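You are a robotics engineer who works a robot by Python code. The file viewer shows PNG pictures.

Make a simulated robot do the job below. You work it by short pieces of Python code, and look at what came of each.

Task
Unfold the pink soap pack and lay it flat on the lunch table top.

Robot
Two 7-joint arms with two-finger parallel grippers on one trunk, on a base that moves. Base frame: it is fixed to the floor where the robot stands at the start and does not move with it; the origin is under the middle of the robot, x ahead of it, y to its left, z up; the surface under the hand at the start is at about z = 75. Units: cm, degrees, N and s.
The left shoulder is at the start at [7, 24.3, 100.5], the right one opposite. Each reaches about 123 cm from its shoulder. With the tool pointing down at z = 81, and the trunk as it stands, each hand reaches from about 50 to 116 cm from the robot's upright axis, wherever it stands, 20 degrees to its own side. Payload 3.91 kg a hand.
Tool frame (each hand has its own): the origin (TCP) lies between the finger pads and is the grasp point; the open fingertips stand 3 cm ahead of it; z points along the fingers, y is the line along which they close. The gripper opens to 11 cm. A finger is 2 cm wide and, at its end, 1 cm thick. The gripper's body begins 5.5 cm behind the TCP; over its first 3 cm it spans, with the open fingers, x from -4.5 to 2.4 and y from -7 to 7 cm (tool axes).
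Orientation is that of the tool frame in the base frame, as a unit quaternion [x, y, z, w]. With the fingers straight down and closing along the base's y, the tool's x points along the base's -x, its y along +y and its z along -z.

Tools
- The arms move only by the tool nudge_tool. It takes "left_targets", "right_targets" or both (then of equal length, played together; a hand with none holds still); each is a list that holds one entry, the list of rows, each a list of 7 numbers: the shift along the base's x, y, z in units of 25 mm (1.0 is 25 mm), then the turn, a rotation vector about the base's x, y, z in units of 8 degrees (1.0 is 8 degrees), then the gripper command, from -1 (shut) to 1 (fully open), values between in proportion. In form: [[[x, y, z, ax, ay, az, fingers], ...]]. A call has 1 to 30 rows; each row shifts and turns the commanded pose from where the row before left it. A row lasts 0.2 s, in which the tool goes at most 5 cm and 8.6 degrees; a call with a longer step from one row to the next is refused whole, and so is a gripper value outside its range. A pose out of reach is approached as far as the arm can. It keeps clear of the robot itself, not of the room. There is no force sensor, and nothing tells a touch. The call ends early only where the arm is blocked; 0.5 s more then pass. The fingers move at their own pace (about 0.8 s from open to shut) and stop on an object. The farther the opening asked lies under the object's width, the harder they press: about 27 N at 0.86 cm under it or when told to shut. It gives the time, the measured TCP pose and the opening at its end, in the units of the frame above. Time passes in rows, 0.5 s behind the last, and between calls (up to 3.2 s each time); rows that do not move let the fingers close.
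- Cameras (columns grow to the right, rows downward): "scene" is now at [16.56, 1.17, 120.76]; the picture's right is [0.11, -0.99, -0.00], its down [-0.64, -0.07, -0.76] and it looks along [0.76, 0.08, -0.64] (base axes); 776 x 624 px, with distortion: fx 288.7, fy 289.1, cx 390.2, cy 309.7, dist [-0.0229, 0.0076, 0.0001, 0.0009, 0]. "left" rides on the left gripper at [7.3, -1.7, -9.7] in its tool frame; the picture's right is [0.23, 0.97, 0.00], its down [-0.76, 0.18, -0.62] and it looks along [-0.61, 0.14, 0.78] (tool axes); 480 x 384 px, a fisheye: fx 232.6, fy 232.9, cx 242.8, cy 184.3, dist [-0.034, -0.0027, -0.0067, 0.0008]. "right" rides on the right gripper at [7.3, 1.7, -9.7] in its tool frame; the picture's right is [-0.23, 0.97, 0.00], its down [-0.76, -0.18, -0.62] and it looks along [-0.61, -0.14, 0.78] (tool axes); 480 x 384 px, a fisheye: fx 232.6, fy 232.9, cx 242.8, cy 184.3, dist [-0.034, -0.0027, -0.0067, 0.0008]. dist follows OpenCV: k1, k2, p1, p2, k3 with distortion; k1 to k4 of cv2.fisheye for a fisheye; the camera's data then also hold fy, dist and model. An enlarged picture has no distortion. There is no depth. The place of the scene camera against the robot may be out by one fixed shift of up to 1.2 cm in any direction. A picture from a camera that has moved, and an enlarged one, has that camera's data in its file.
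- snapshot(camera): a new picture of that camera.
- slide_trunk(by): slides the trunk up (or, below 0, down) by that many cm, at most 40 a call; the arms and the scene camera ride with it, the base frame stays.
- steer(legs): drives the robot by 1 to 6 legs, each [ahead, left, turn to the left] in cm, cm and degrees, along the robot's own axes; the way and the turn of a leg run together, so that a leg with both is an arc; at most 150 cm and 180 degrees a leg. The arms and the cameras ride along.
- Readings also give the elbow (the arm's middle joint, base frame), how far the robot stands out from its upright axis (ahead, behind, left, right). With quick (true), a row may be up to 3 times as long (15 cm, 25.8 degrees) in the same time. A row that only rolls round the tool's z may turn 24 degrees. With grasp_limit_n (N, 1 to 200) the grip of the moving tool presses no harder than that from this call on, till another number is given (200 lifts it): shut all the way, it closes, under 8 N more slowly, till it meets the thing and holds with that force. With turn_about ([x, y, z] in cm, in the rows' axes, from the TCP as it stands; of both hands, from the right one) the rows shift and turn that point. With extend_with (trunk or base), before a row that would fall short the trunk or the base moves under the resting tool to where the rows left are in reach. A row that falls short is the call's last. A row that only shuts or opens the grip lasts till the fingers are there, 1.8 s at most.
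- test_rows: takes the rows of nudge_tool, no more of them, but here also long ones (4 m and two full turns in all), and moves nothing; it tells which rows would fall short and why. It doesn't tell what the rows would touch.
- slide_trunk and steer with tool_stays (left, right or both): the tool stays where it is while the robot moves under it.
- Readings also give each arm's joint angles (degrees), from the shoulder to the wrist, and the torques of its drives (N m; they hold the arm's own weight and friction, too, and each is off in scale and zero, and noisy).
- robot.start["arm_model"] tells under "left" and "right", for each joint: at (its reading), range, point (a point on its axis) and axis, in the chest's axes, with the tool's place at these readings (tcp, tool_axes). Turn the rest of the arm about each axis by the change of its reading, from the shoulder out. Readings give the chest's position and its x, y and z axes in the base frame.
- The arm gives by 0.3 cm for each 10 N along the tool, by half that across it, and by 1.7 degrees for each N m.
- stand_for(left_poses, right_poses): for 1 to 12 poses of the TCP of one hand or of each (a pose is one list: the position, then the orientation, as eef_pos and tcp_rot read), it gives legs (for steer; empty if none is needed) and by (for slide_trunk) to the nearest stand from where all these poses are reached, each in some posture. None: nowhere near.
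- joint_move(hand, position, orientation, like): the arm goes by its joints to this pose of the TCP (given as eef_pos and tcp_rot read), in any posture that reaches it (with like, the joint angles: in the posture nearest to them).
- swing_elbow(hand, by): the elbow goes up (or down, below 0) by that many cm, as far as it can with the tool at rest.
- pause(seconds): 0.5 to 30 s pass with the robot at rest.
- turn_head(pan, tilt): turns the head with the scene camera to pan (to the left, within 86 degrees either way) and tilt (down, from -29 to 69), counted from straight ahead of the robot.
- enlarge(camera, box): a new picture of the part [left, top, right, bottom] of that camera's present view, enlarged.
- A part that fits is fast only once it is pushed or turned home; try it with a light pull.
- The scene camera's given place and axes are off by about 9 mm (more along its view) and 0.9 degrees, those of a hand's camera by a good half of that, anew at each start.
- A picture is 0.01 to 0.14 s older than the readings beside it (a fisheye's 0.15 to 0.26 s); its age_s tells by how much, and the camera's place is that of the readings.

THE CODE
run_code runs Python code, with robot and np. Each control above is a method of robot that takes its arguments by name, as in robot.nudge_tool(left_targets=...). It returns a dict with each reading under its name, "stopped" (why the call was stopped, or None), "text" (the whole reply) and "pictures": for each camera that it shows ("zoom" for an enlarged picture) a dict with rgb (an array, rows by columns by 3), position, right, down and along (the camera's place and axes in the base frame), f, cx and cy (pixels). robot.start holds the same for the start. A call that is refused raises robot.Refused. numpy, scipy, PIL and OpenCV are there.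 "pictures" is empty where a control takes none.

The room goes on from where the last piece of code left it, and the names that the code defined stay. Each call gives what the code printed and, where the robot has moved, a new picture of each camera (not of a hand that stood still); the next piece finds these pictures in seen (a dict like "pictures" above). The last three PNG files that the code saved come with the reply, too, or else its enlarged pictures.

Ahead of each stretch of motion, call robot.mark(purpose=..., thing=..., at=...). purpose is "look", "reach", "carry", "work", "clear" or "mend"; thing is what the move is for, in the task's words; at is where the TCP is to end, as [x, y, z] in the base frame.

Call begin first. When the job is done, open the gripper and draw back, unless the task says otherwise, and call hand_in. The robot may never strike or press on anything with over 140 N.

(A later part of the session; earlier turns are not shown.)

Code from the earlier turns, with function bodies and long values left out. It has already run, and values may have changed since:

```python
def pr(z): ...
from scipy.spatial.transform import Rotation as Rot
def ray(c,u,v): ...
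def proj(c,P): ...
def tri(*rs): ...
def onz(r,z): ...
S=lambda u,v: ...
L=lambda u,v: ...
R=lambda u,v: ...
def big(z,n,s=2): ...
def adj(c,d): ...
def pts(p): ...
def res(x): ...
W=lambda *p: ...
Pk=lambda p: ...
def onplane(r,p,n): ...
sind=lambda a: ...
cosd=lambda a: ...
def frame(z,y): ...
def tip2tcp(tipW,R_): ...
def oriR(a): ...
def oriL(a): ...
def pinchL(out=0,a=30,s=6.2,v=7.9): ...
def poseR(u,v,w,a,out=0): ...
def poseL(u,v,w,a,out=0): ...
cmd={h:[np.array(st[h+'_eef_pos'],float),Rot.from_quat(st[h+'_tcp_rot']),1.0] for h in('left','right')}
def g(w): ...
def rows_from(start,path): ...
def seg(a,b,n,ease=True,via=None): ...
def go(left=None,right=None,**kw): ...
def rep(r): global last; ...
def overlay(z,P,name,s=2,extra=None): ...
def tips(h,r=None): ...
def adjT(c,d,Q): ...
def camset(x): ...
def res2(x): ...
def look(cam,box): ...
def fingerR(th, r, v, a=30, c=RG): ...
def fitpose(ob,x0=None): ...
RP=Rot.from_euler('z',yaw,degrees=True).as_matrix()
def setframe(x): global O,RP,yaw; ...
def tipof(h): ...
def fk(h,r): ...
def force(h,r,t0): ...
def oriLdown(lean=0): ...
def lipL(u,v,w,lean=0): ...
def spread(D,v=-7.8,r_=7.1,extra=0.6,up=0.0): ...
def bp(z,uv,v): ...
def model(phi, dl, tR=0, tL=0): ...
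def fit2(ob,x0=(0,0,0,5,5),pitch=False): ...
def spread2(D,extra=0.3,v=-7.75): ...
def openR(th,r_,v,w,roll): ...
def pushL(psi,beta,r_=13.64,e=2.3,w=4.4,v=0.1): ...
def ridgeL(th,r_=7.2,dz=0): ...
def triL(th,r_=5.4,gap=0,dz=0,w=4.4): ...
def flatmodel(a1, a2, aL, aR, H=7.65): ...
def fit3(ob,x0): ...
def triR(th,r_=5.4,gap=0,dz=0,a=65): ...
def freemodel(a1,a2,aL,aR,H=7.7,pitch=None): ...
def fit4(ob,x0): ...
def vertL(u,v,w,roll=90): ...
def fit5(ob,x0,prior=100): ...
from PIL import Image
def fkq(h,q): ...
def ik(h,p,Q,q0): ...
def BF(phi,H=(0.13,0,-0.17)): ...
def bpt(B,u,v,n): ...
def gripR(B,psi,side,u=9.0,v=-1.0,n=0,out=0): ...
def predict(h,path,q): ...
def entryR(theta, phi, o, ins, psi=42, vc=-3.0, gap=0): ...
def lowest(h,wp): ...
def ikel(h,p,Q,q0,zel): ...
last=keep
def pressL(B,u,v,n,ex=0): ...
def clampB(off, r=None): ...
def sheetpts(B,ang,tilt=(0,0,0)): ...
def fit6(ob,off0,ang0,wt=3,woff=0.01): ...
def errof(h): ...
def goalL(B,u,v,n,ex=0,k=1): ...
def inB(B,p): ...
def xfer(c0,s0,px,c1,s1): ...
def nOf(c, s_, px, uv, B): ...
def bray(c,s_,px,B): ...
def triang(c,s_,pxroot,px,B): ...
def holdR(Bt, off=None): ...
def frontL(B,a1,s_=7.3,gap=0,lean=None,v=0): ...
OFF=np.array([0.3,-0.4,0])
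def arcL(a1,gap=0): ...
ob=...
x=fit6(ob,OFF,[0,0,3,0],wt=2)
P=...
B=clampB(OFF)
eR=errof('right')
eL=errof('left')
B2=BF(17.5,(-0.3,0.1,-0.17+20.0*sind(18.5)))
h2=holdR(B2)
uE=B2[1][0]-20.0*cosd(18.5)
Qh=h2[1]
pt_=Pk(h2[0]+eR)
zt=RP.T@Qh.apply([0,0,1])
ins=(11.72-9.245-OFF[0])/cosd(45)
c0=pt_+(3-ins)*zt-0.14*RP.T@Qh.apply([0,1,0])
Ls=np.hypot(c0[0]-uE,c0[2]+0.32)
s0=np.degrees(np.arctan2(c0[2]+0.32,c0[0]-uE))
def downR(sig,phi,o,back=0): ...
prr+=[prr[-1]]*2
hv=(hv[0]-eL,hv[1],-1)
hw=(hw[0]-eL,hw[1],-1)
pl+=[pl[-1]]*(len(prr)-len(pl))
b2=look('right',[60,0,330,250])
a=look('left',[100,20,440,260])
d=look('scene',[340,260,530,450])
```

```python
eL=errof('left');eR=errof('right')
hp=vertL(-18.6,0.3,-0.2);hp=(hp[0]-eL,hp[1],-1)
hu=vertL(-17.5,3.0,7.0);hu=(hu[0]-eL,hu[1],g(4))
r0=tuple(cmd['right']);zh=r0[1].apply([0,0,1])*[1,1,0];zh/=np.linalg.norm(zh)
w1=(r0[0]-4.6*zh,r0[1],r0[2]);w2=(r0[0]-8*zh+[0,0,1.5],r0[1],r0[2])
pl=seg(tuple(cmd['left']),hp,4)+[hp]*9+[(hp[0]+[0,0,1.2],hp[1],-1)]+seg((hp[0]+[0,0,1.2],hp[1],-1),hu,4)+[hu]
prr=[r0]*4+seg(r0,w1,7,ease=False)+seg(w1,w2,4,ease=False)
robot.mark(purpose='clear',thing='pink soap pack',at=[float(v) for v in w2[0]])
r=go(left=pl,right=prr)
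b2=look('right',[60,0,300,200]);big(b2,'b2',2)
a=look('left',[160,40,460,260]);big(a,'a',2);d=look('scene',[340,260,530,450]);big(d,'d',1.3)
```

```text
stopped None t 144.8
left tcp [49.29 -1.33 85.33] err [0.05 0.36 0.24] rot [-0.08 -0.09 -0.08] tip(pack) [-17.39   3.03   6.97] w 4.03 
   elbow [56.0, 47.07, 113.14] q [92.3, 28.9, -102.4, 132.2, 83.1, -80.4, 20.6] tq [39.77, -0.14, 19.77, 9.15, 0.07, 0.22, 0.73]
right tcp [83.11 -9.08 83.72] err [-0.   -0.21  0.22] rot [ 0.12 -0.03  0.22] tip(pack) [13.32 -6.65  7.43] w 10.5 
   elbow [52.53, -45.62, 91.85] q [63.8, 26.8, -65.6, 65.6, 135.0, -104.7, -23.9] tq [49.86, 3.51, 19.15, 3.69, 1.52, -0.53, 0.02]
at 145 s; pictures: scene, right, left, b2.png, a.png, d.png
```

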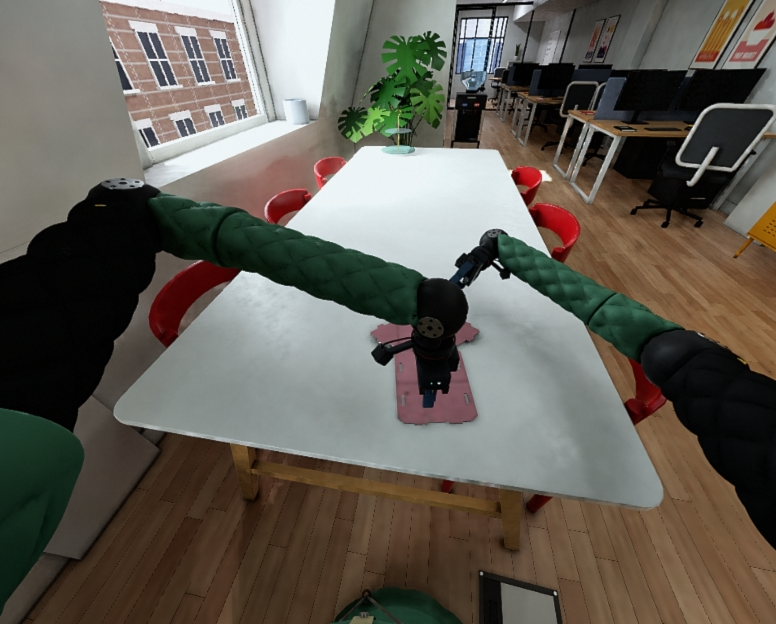

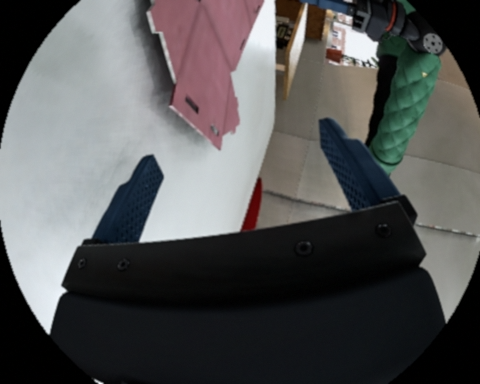

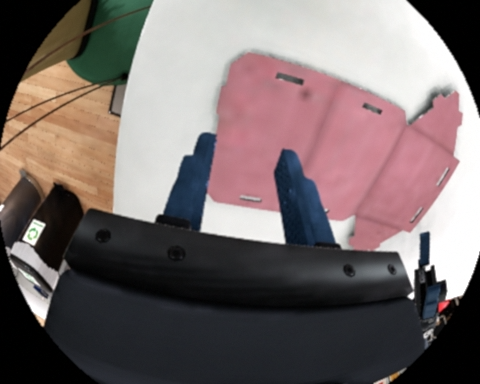

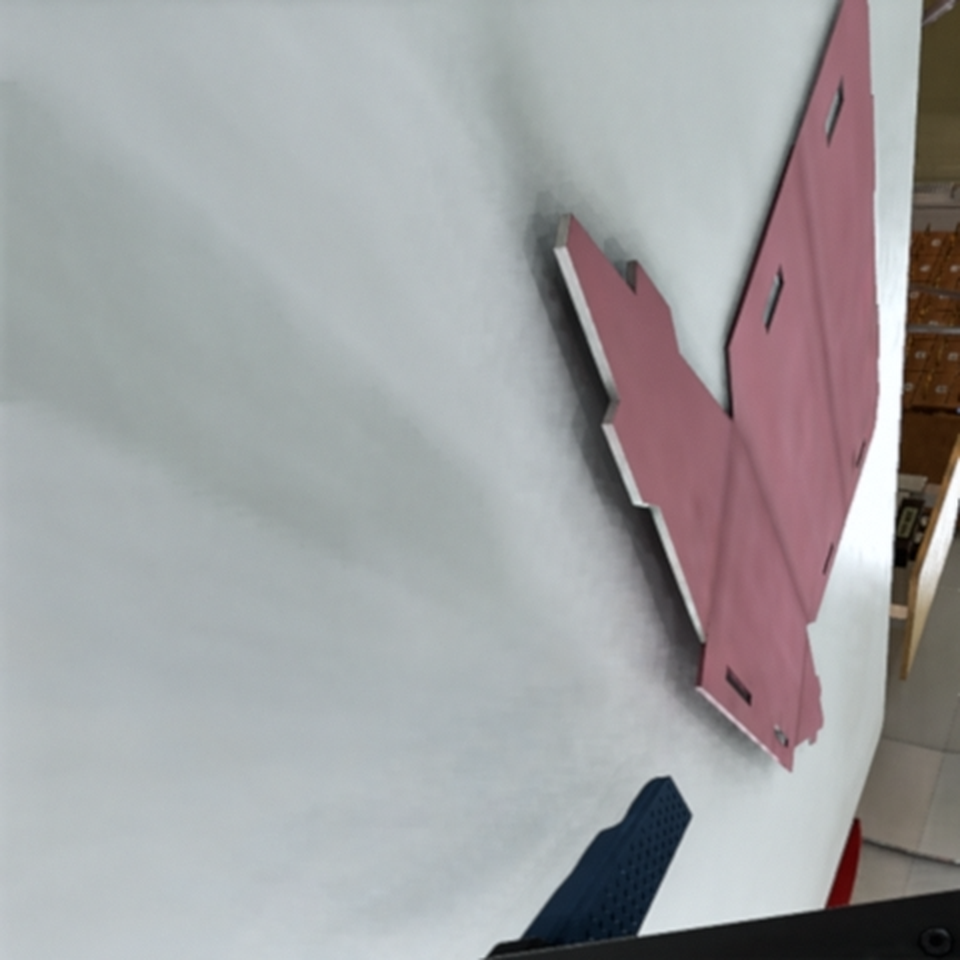

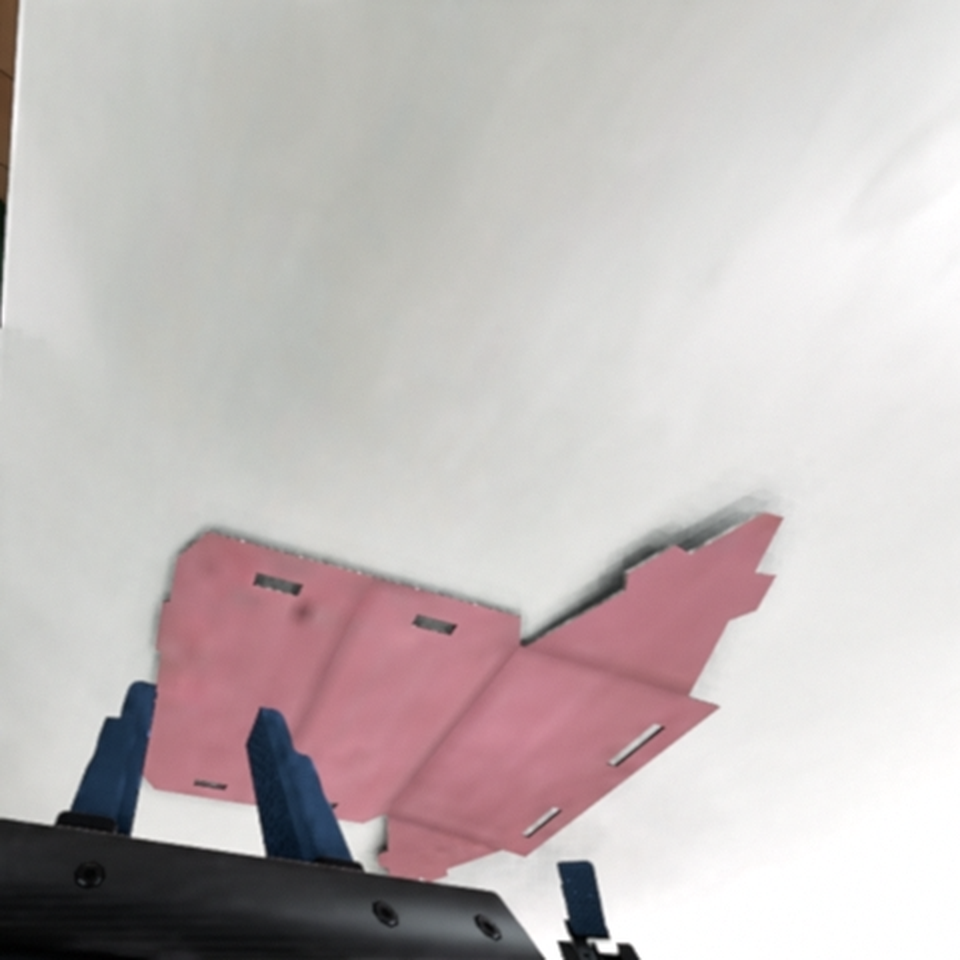

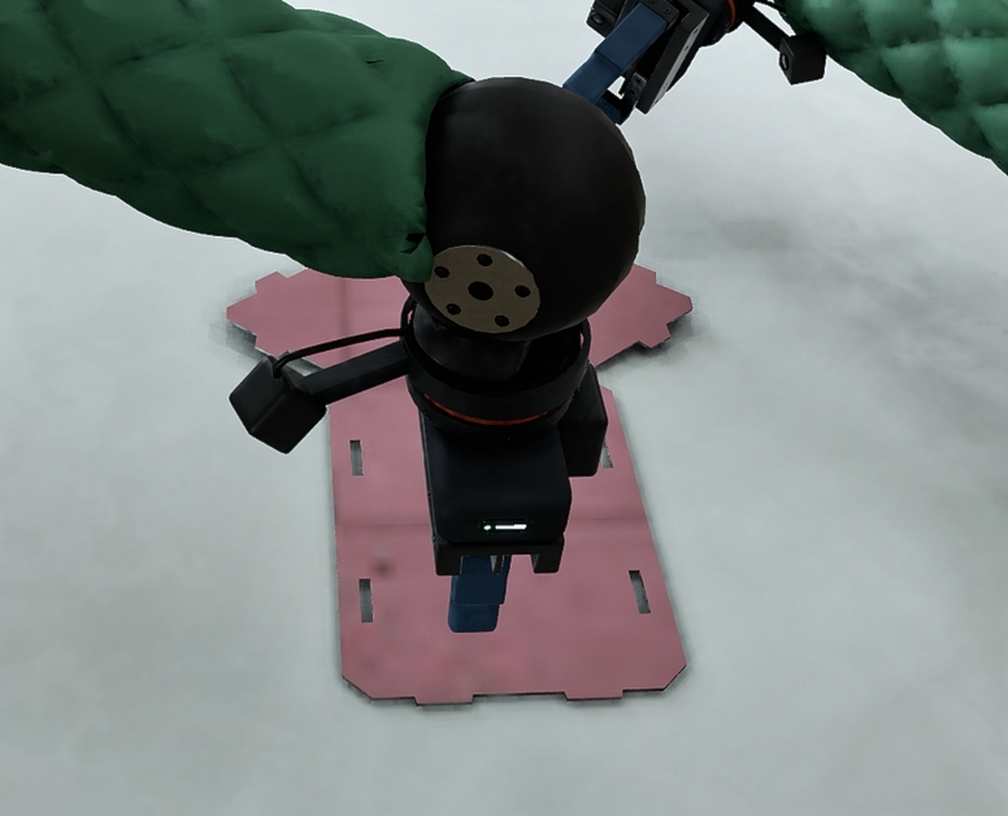

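```python
ob=[(b2,2,'FR',703,686),(b2,2,'FL',793,769),(b2,2,'apR',571,230),(b2,2,'cTR',730,347),(b2,2,'cBR',734,418),(b2,2,'cBL',807,627),(b2,2,'apL',823,718),(b2,2,'bTL',876,425),
(a,2,'bTL',206,533),(a,2,'bBL',177,553),(a,2,'cTL',519,616),(a,2,'apL',772,515),(a,2,'FL',719,706),(a,2,'FR',526,855),(a,2,'cTR',366,821),(a,2,'bTR',157,789),
(d,1.3,'apL',227,313),(d,1.3,'apR',692,302),(d,1.3,'bTL',343,677),(d,1.3,'bBL',370,697),(d,1.3,'bBR',665,688),(d,1.3,'bTR',687,665),(d,1.3,'cTR',613,390)]
x,P=fit5(ob,[0,0,0,0,-3,0,3,0,2,1])
for k,p in P.items(): print(k,np.round(p,2))
for nm in ('FR','FL','apR','apL','cTR','cTL','bTL'):
    rs=[ray(c,(u+.5)/s_-.5,(v+.5)/s_-.5) for c,s_,n,u,v in ob if n==nm]
    A=sum(np.eye(3)-np.outer(d_,d_) for o,d_ in rs);bb=sum((np.eye(3)-np.outer(d_,d_))@o for o,d_ in rs);print(nm,len(rs),Pk(np.linalg.solve(A,bb)))
```

```text
res [ 0.  1. -0.  2. -0. -4.  1.  2.  1.  1.  0. -2.  1.  4. -1.  0.  4.  2.  4.  8. -0. -0.  1. -6.  1. -5.  1. -1. -1.  0.  1. -0. -3.  3.  3.  3. -1. -1.  1.  1.  1.  0.
  0. -0. -1.  3.]
pos [ 0.13  0.26 -0.22] rot [ -0.08 -11.44   0.68] foot,ridge,L,R [12.12 -1.39  3.53  0.46]
FL [11.53  7.45  2.08]
cBL [ 0.2   7.31 -0.21]
cTL [-1.07  8.62 -0.2 ]
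ridgeL [-9.73  8.52 -0.1 ]
bTL [-18.34   8.42  -0.2 ]
bBL [-19.47   7.08  -0.21]
apL [ 4.87 14.94  1.21]
FR [11.7  -6.65  2.12]
cBR [ 0.36 -6.79 -0.18]
cTR [-0.87 -8.14 -0.16]
ridgeR [-9.54 -8.24 -0.05]
bTR [-18.14  -8.34  -0.16]
bBR [-19.31  -7.02  -0.18]
apR [  5.29 -14.33   0.89]
FR 2 [11.69 -6.74  2.15]
FL 2 [11.45  7.2   2.2 ]
apR 2 [  5.44 -14.27   0.95]
apL 3 [ 4.8  14.68  1.31]
cTR 3 [-0.74 -8.19 -0.14]
cTL 1 [-59.16  13.92  63.13]
bTL 3 [-18.46   8.44  -0.12]
at 145 s; pictures: none, as the robot has not moved
```

```python
def shifted(c,dp):
    c=dict(c);c['position']=np.array(c['position'])+dp;return c
bo=shifted(look('right',[60,0,330,250]),np.array([76.95,-3.78,82.28])-last['right_eef_pos'])
ao=shifted(look('left',[100,20,440,260]),np.array([49.08,-4.05,79.71])-last['left_eef_pos'])
ob=[(bo,2,'FR',517,746),(bo,2,'FL',705,778),(bo,2,'cTR',556,192),(bo,2,'cBR',576,320),(bo,2,'cBL',724,602),(bo,2,'apL',747,706),(bo,2,'bTL',812,372),
(ao,2,'bTL',352,395),(ao,2,'bBL',305,437),(ao,2,'cTL',733,516),(ao,2,'FR',674,787),(ao,2,'cTR',494,748)]
x_,P_=fit5(ob,[0,0,0,0,-3,0,3,0,2,1])
for k in ('FL','FR','cBL','ridgeL','bBL'): print(k,np.round(P_[k],2))
Image.fromarray(seen['left']['rgb']).save('l.png')
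```

```text
res [-0. -4.  2.  0.  1.  2.  1. -2. -0.  1. -0.  1. -0.  0.  0.  4.  5.  0. -1. -0. -0. -1.  1. -1.]
pos [ 0.17  0.23 -0.18] rot [  0.38 -11.99   0.29] foot,ridge,L,R [14.33 -1.14  2.45  1.  ]
FL [11.59  7.33  2.3 ]
FR [11.68 -6.77  2.21]
cBL [ 0.29  7.28 -0.1 ]
ridgeL [-9.63  8.55  0.31]
bBL [-19.37   7.16   0.51]
at 145 s; pictures: l.png
```

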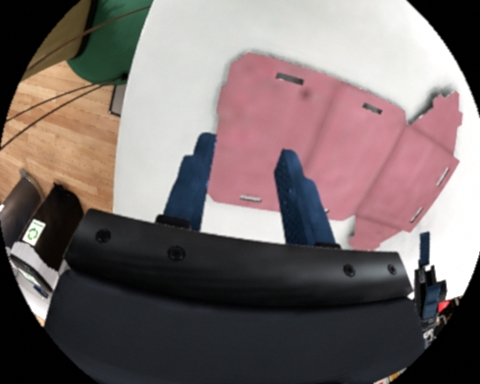

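```python
for q,t in (([60.3,28.1,-66.1,76.3,134.3,-96.8,-19.9],[76.95,-3.78,82.28]),(last['right_joint angles'],last['right_eef_pos'])): print('R fk err',np.array(t)-fkq('right',q)[0])
for q,t in (([88.4,25.1,-105.6,129.1,77.8,-78.5,22.4],[49.08,-4.05,79.71]),(last['left_joint angles'],last['left_eef_pos'])): print('L fk err',np.array(t)-fkq('left',q)[0])
z0=look('right',[130,0,280,160]);big(z0,'z0',2)
r=robot.pause(seconds=3);rep(r)
z1=look('right',[130,0,280,160]);big(z1,'z1',2)
print(np.abs(z0['rgb'].astype(float)-z1['rgb']).mean())
Image.fromarray(np.clip(128+2*(z1['rgb'].astype(float)-z0['rgb']),0,255).astype('uint8')).resize((960,960)).save('df.png')
```

```text
R fk err [ 0.42  0.01 -0.76]
R fk err [ 0.6  -0.11 -0.81]
L fk err [ 0.53  0.03 -0.47]
L fk err [ 0.59  0.17 -0.42]
stopped None t 147.8
left tcp [49.27 -1.34 85.31] err [0.03 0.35 0.22] rot [ 0.01 -0.16 -0.08] tip(pack) [-17.41   3.02   6.95] w 4.03 
   elbow [56.0, 47.07, 113.14] q [92.3, 28.9, -102.5, 132.2, 83.1, -80.4, 20.6] tq [40.05, 0.25, 20.0, 7.97, -0.11, 0.44, 0.69]
right tcp [83.1  -9.08 83.74] err [-0.01 -0.21  0.24] rot [ 0.12 -0.03  0.22] tip(pack) [13.31 -6.65  7.45] w 10.5 
   elbow [52.53, -45.62, 91.85] q [63.8, 26.8, -65.6, 65.6, 135.0, -104.7, -23.9] tq [49.42, 4.36, 19.49, 3.81, 1.49, -0.6, 0.07]
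13.742175925925926
at 148 s; pictures: scene, z0.png, z1.png, df.png
```

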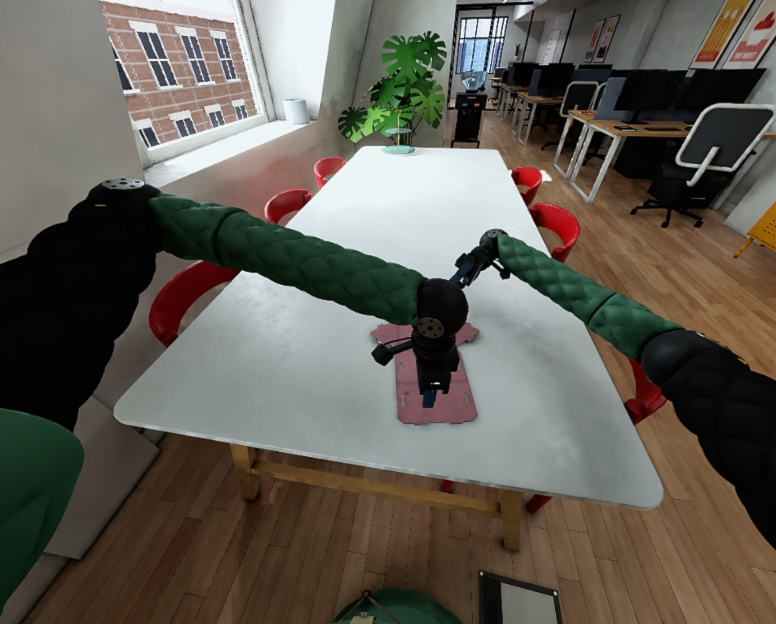

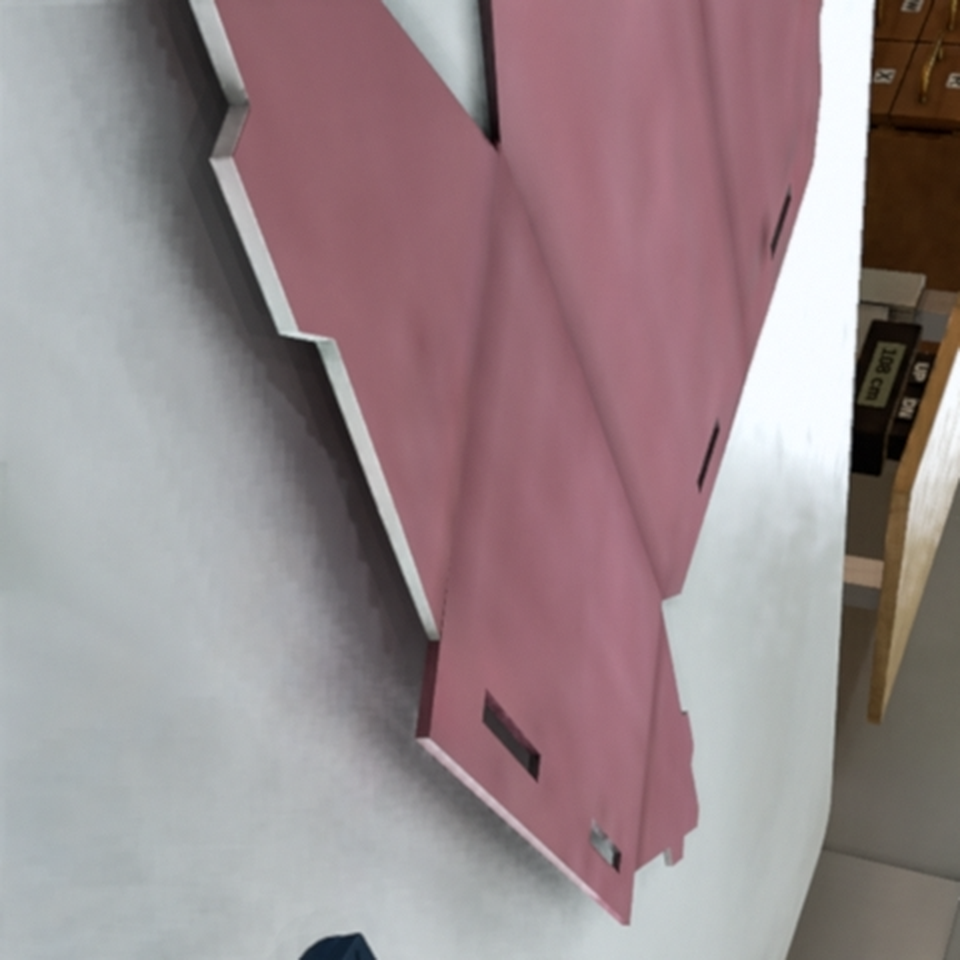

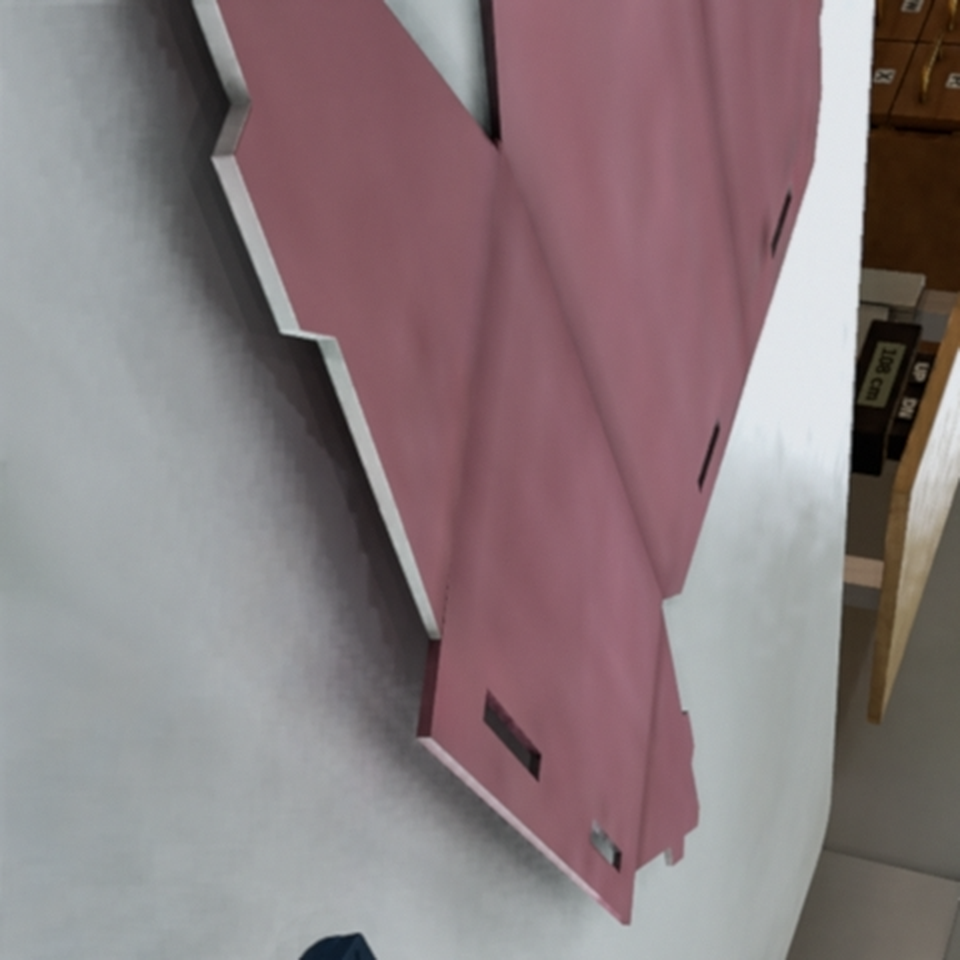

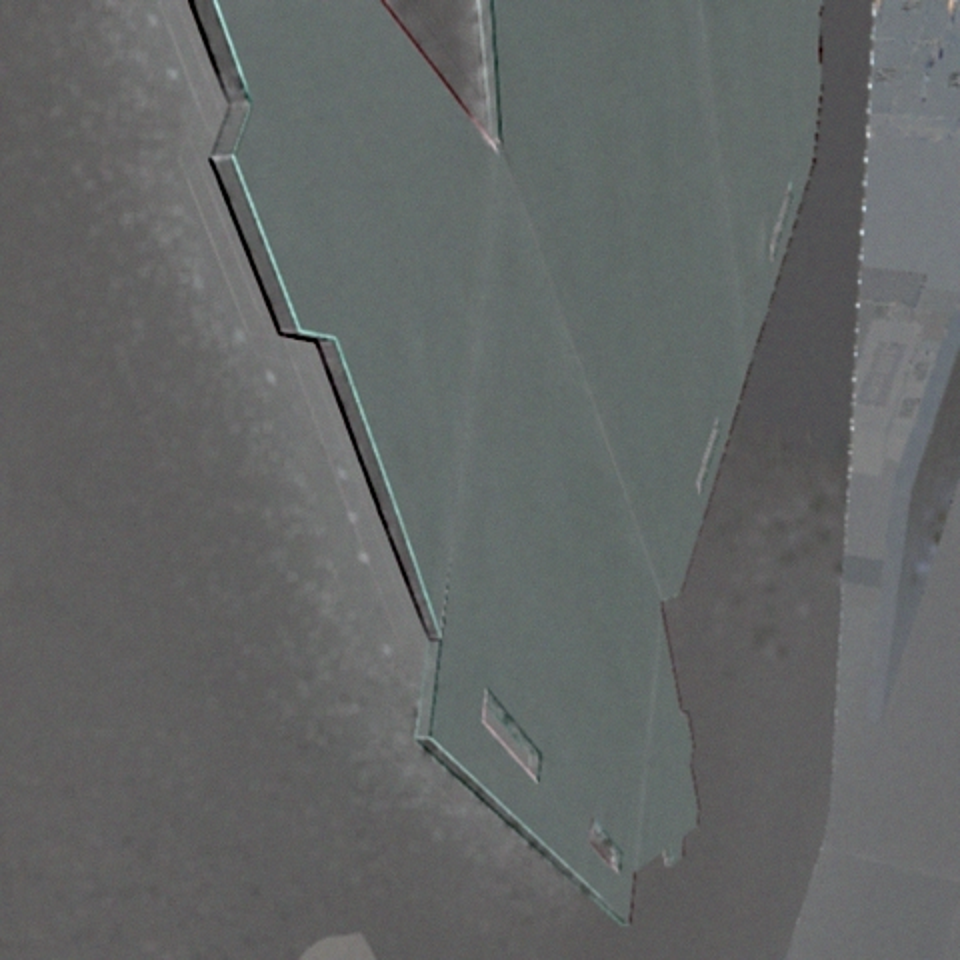

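```python
def tri3(obs):
    rs=[ray(c,(u+.5)/s_-.5,(v+.5)/s_-.5) for c,s_,u,v in obs]
    A=sum(np.eye(3)-np.outer(d_,d_) for o,d_ in rs);bb=sum((np.eye(3)-np.outer(d_,d_))@o for o,d_ in rs);p=np.linalg.solve(A,bb)
    return Pk(p),[round(float(np.linalg.norm(np.cross(p-o,d_))),2) for o,d_ in rs]
print('then bTL',tri3([(ao,2,352,395),(bo,2,812,372),(d,1.3,341,667)]),tri3([(ao,2,352,395),(d,1.3,341,667)]))
print('now  bTL',tri3([(a,2,206,533),(b2,2,876,425),(d,1.3,343,677)]),tri3([(a,2,206,533),(d,1.3,343,677)]))
print('then cTL',tri3([(ao,2,733,516),(bo,2,734,599),(d,1.3,330,395)]))
print('now  cTL',tri3([(a,2,519,616),(b2,2,816,622)]))
print('then FR',tri3([(ao,2,674,787),(bo,2,517,746)]),'cTR',tri3([(ao,2,494,748),(bo,2,556,192)]))
print('now FR',tri3([(a,2,526,855),(b2,2,703,686)]),'cTR',tri3([(a,2,366,821),(b2,2,730,347)]))
Qr=Rot.from_quat(last['right_tcp_rot']);p_=np.array([76.95,-3.78,82.28])
FRt=W(tri3([(ao,2,674,787),(bo,2,517,746)])[0]);e_=FRt+RP@np.array([0,3.8,0])
print('lip edge top in tool frame then',Qr.inv().apply(e_-p_),'(lower pad face at y=-5.25)')
```

```text
then bTL (array([-18.26,   8.52,   0.52]), [0.08, 0.01, 0.07]) (array([-18.31,   8.52,   0.66]), [0.07, 0.07])
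now  bTL (array([-18.46,   8.44,  -0.12]), [0.09, 0.05, 0.09]) (array([-18.53,   8.44,   0.07]), [0.07, 0.07])
then cTL (array([-0.75,  8.58, -0.05]), [0.11, 0.02, 0.11])
now  cTL (array([-1.01,  8.65, -0.16]), [0.05, 0.05])
then FR (array([11.75, -6.83,  2.28]), [0.03, 0.03]) cTR (array([-0.87, -8.23, -0.12]), [0.03, 0.03])
now FR (array([11.69, -6.74,  2.15]), [0.0, 0.0]) cTR (array([-0.81, -8.16, -0.18]), [0.07, 0.07])
lip edge top in tool frame then [ 0.38 -5.04 -0.02] (lower pad face at y=-5.25)
at 148 s; pictures: none, as the robot has not moved
```

```python
eL=errof('left')
def vL(u,v,w,o=11):
    p_,Q_=vertL(u,v,w);return (p_-eL,Q_,g(o))
m1=vL(1.0,0.5,3.6);m2=vL(1.0,0.5,-0.2);m3=vL(0.5,3.0,6.0)
pl=seg(tuple(cmd['left']),m1,7,via=W(-3,1,11.5))+seg(m1,m2,5)+[m2]*3+[vL(1.0,0.5,0.6),vL(1.0,0.5,1.8)]+seg(vL(1.0,0.5,1.8),m3,3,ease=False)+[m3]*2
print(robot.test_rows(left_targets=[rows_from(cmd['left'],pl)])['text'])
robot.mark(purpose='mend',thing='pink soap pack',at=[float(v) for v in m2[0]])
r=go(left=pl)
b2=look('right',[60,0,300,200]);big(b2,'b2',2)
a=look('left',[60,20,440,260]);big(a,'a',2);d=look('scene',[340,260,530,450]);big(d,'d',1.3)
```

```text
every row is in reach
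stopped None t 152.2
left tcp [67.06  0.69 84.35] err [0.03 0.23 0.21] rot [ 0.09 -0.08 -0.08] tip(pack) [0.49 2.89 5.99] w 10.98 
   elbow [55.6, 48.96, 113.69] q [91.5, 30.8, -101.8, 112.6, 86.2, -79.2, -1.2] tq [45.93, -0.51, 22.94, 7.75, -0.01, 0.26, 0.63]
right tcp [83.13 -9.11 83.72] err [ 0.02 -0.24  0.22] rot [ 0.12 -0.03  0.22] tip(pack) [13.34 -6.68  7.43] w 10.5 
   elbow [52.19, -45.25, 92.25] q [63.5, 26.7, -65.6, 65.3, 134.8, -104.7, -24.3] tq [49.38, 4.25, 19.23, 3.78, 1.51, -0.58, 0.03]
at 152 s; pictures: scene, left, b2.png, a.png, d.png
```

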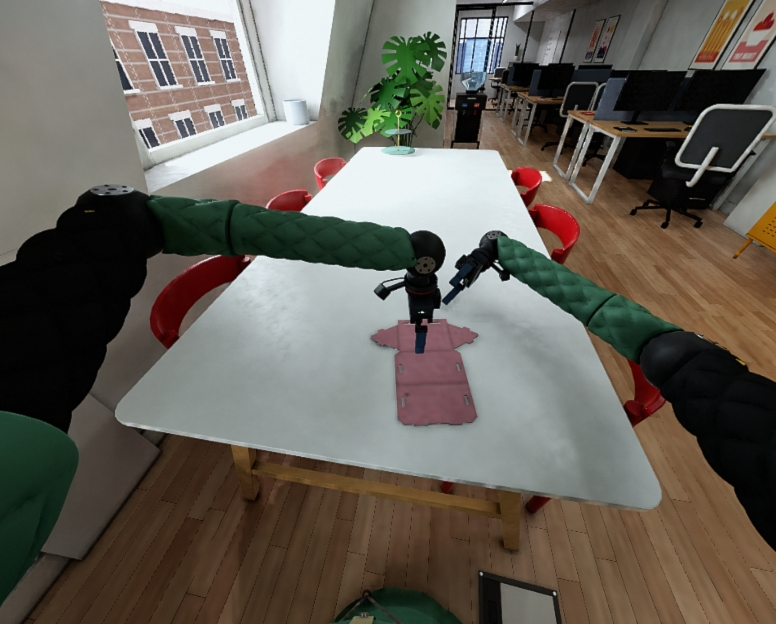

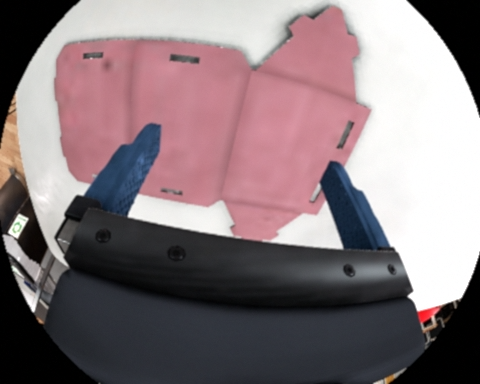

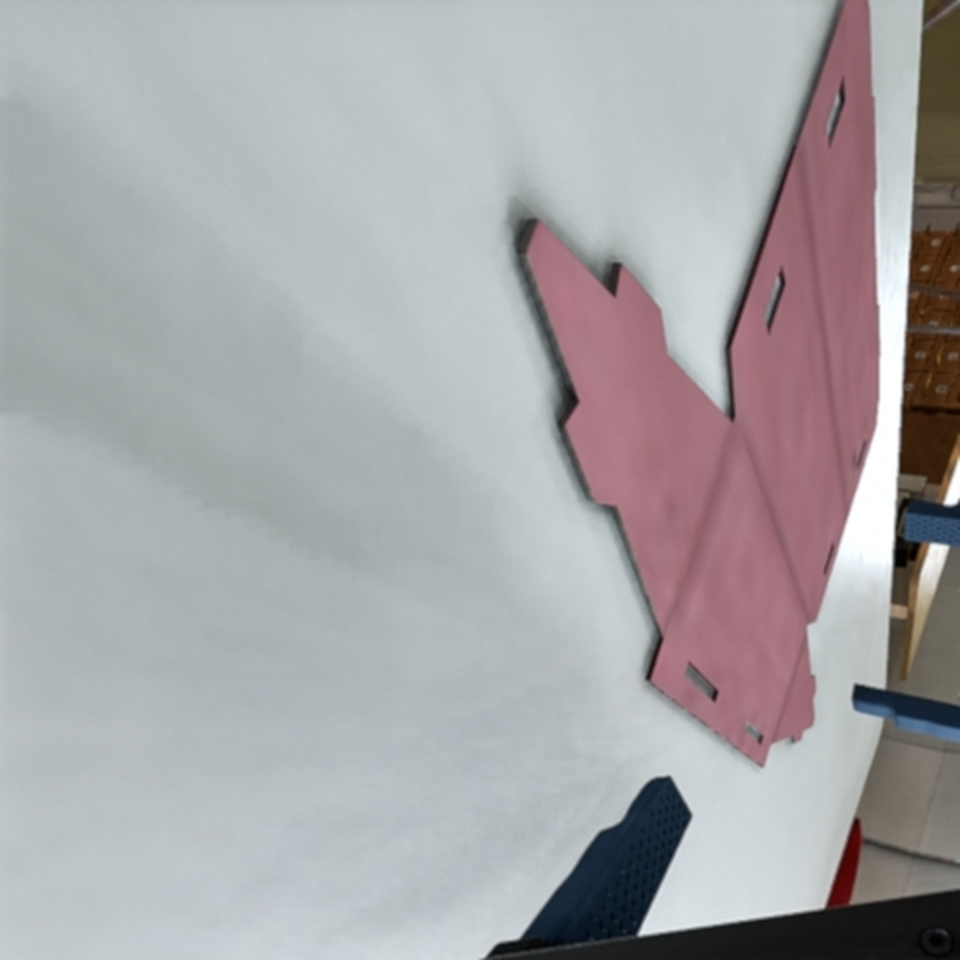

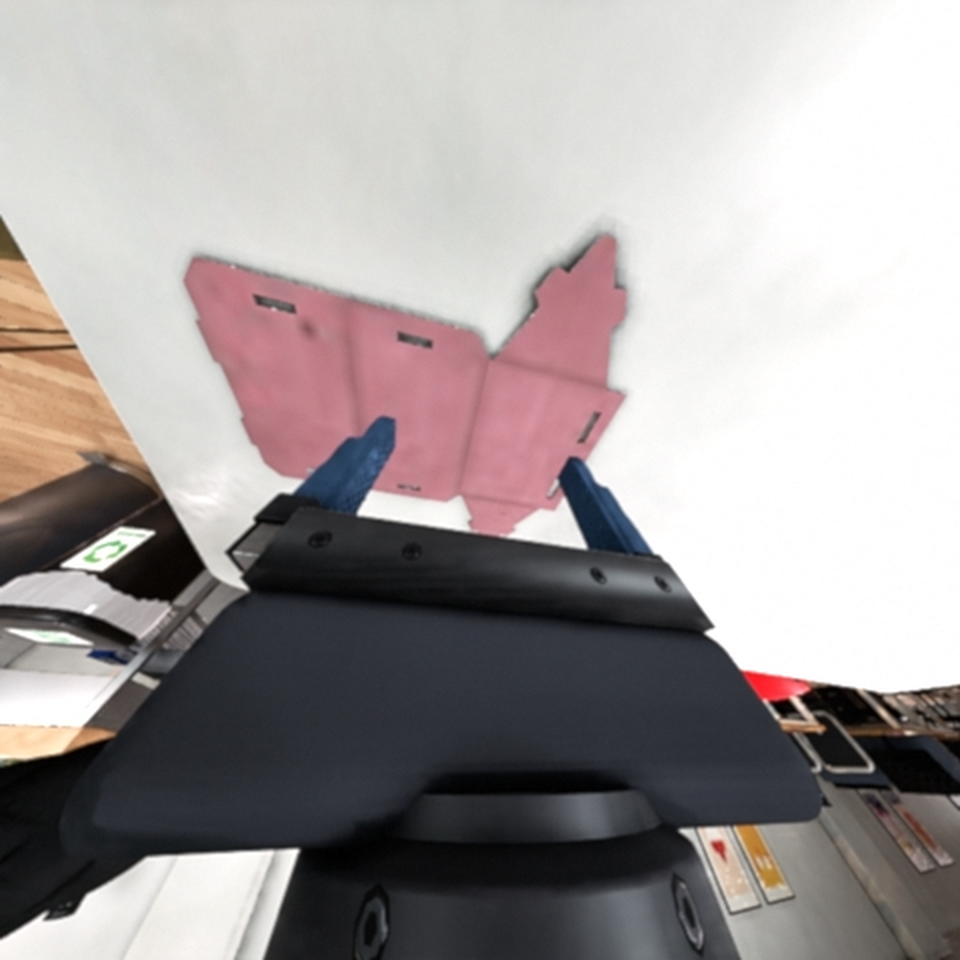

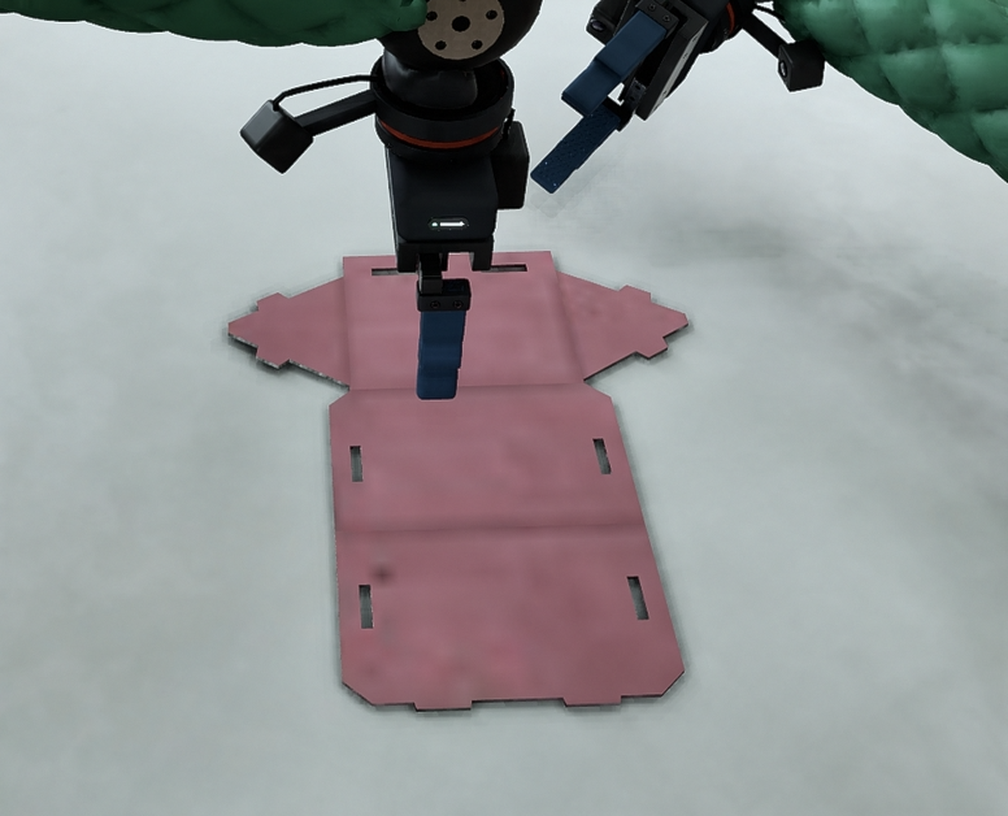

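```python
ob=[(b2,2,'FR',652,680),(b2,2,'FL',765,766),(b2,2,'apR',533,236),(b2,2,'cTR',730,347),(b2,2,'cBR',734,419),(b2,2,'cBL',807,627),(b2,2,'apL',814,718),(b2,2,'bTL',876,425),
(a,2,'bTL',193,258),(a,2,'bBL',183,281),(a,2,'cTL',479,330),(a,2,'apL',607,236),(a,2,'FL',626,395),(a,2,'FR',553,511),(a,2,'cTR',444,501),
(d,1.3,'apL',228,328),(d,1.3,'apR',687,318),(d,1.3,'bTL',343,682),(d,1.3,'bBL',370,703),(d,1.3,'bBR',662,694),(d,1.3,'bTR',684,671),(d,1.3,'cTR',611,397),(d,1.3,'cTL',329,406),(d,1.3,'FL',343,257),(d,1.3,'FR',551,251)]
x,P=fit5(ob,[0,0,0,0,0,0,0,0,2,1]);print({k:round(float(p[2]),2) for k,p in P.items()})
l0=tuple(cmd['left']);r0=tuple(cmd['right'])
lf=(l0[0]+RP@np.array([-2,17,13]),l0[1],1.0);rf=(r0[0]+RP@np.array([-2,-13,15]),r0[1],1.0)
pl=seg(l0,lf,8,via=l0[0]+[0,3,9]);prr=seg(r0,rf,8,via=r0[0]+[0,-2,10])
print(predict('right',prr,np.array(last['right_joint angles']))[-1],predict('left',pl,np.array(last['left_joint angles']))[-1])
t_=robot.test_rows(left_targets=[rows_from(l0,pl)],right_targets=[rows_from(r0,prr)])['text'];print(t_)
if abs(x[6:]).max()<6 and 'every row' in t_:
    robot.mark(purpose='clear',thing='pink soap pack',at=[float(v) for v in lf[0]])
    r=go(left=pl,right=prr)
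    d=look('scene',[340,285,520,445]);big(d,'d',1.3)
```

```text
res [ 1. -0.  2.  1.  1. -3.  1.  3.  1. -0.  2. -2. -0.  4.  4.  1.  2.  2.  3.  3.  1.  4.  5. -3.  4. -2.  4. -1.  5. -0. -3.  5.  2.  5. -2. -2. -0. -1.  2.  0.  2. -0.
 -0.  5. -1.  3. -1.  3.  0.  4.]
pos [ 0.08  0.3  -0.2 ] rot [ 0.55 -0.5   0.62] foot,ridge,L,R [ 2.04 -1.37  1.32  0.98]
{'FL': -0.03, 'cBL': -0.13, 'cTL': -0.09, 'ridgeL': 0.15, 'bTL': 0.17, 'bBL': 0.16, 'apL': 0.16, 'FR': -0.17, 'cBR': -0.27, 'cTR': -0.25, 'ridgeR': -0.01, 'bTR': 0.01, 'bBR': 0.03, 'apR': -0.16}
(array([  69.43,   35.96,  -61.61,   68.94,  142.4 , -113.05,  -17.63]), np.float64(3.9966523801010626e-05), array([ 50.64, -53.54,  98.6 ]), array([ 96.31, -33.88, 104.39])) (array([ 99.88,  50.37, -97.84, 123.04,  95.11, -86.36, -10.93]), np.float64(9.769063106436371e-05), array([ 44.14,  63.37, 118.98]), array([ 62.98,  17.08, 116.14]))
every row is in reach
stopped None t 155.0
left tcp [62.85 17.54 97.44] err [-0.13  0.45  0.3 ] rot [ 0.09 -0.08 -0.08] tip(pack) [-1.64 20.12 19.08] w 10.98 
   elbow [43.32, 63.76, 119.37] q [100.3, 51.0, -96.9, 124.3, 95.3, -87.1, -10.5] tq [37.58, -3.34, 23.03, 3.92, -0.22, 0.24, 0.71]
right tcp [ 82.71 -22.03  98.96] err [ 0.   -0.02  0.46] rot [ 0.07  0.01 -0.05] tip(pack) [ 11.36 -19.45  22.67] w 10.89 
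   elbow [49.85, -54.26, 98.91] q [69.6, 37.0, -61.1, 70.9, 143.0, -112.6, -16.7] tq [48.08, 6.39, 20.56, 2.63, 1.48, -0.55, 0.08]
at 155 s; pictures: scene, right, left, d.png
```

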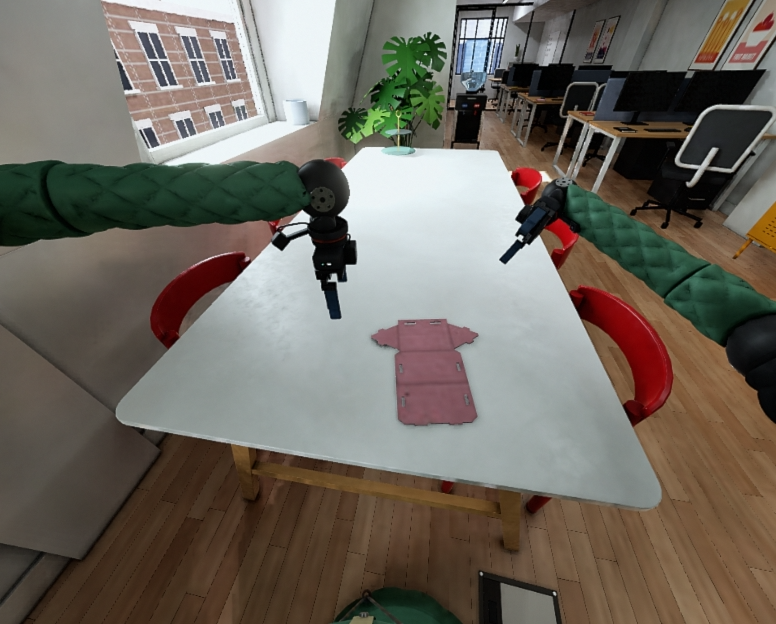

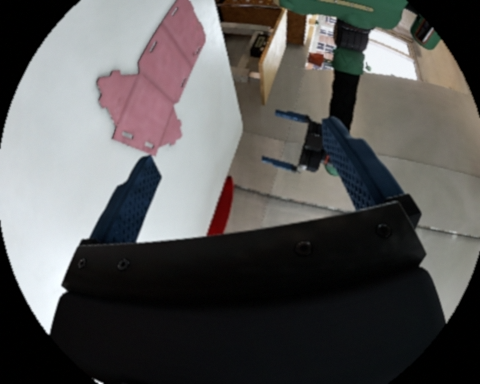

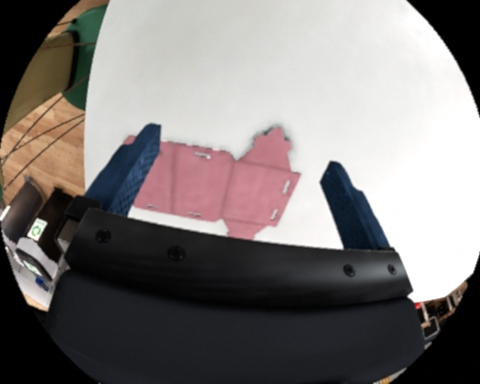

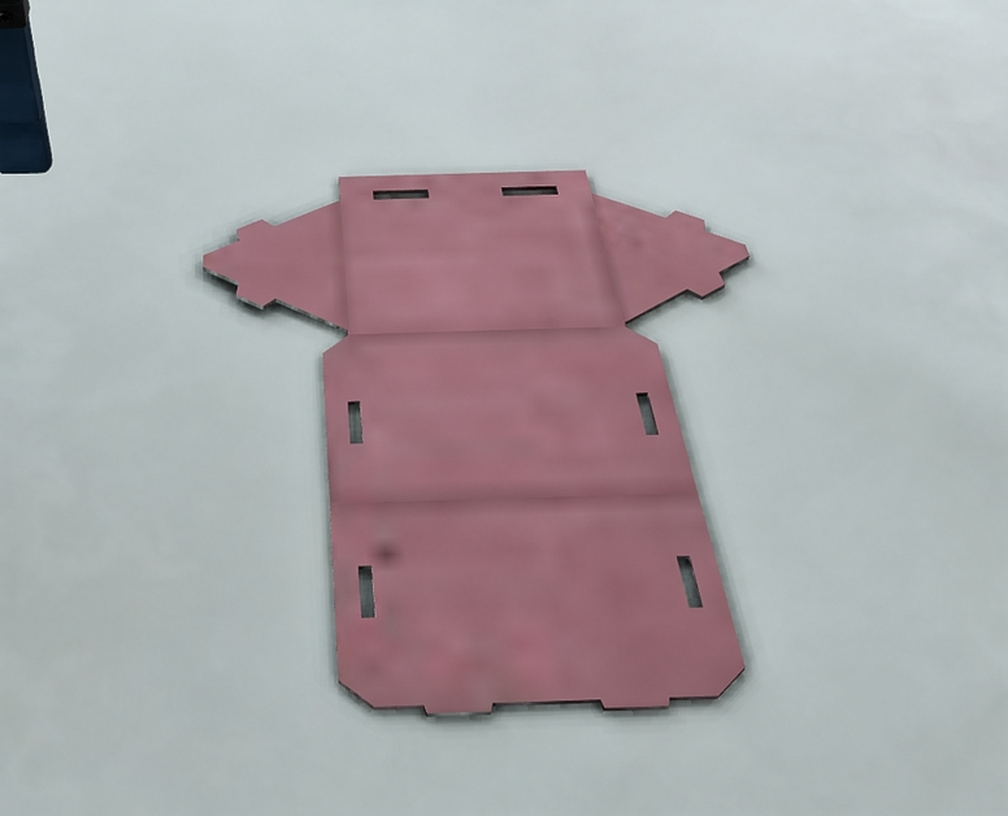

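Request:
hand_in()

```text
Handed in.
```

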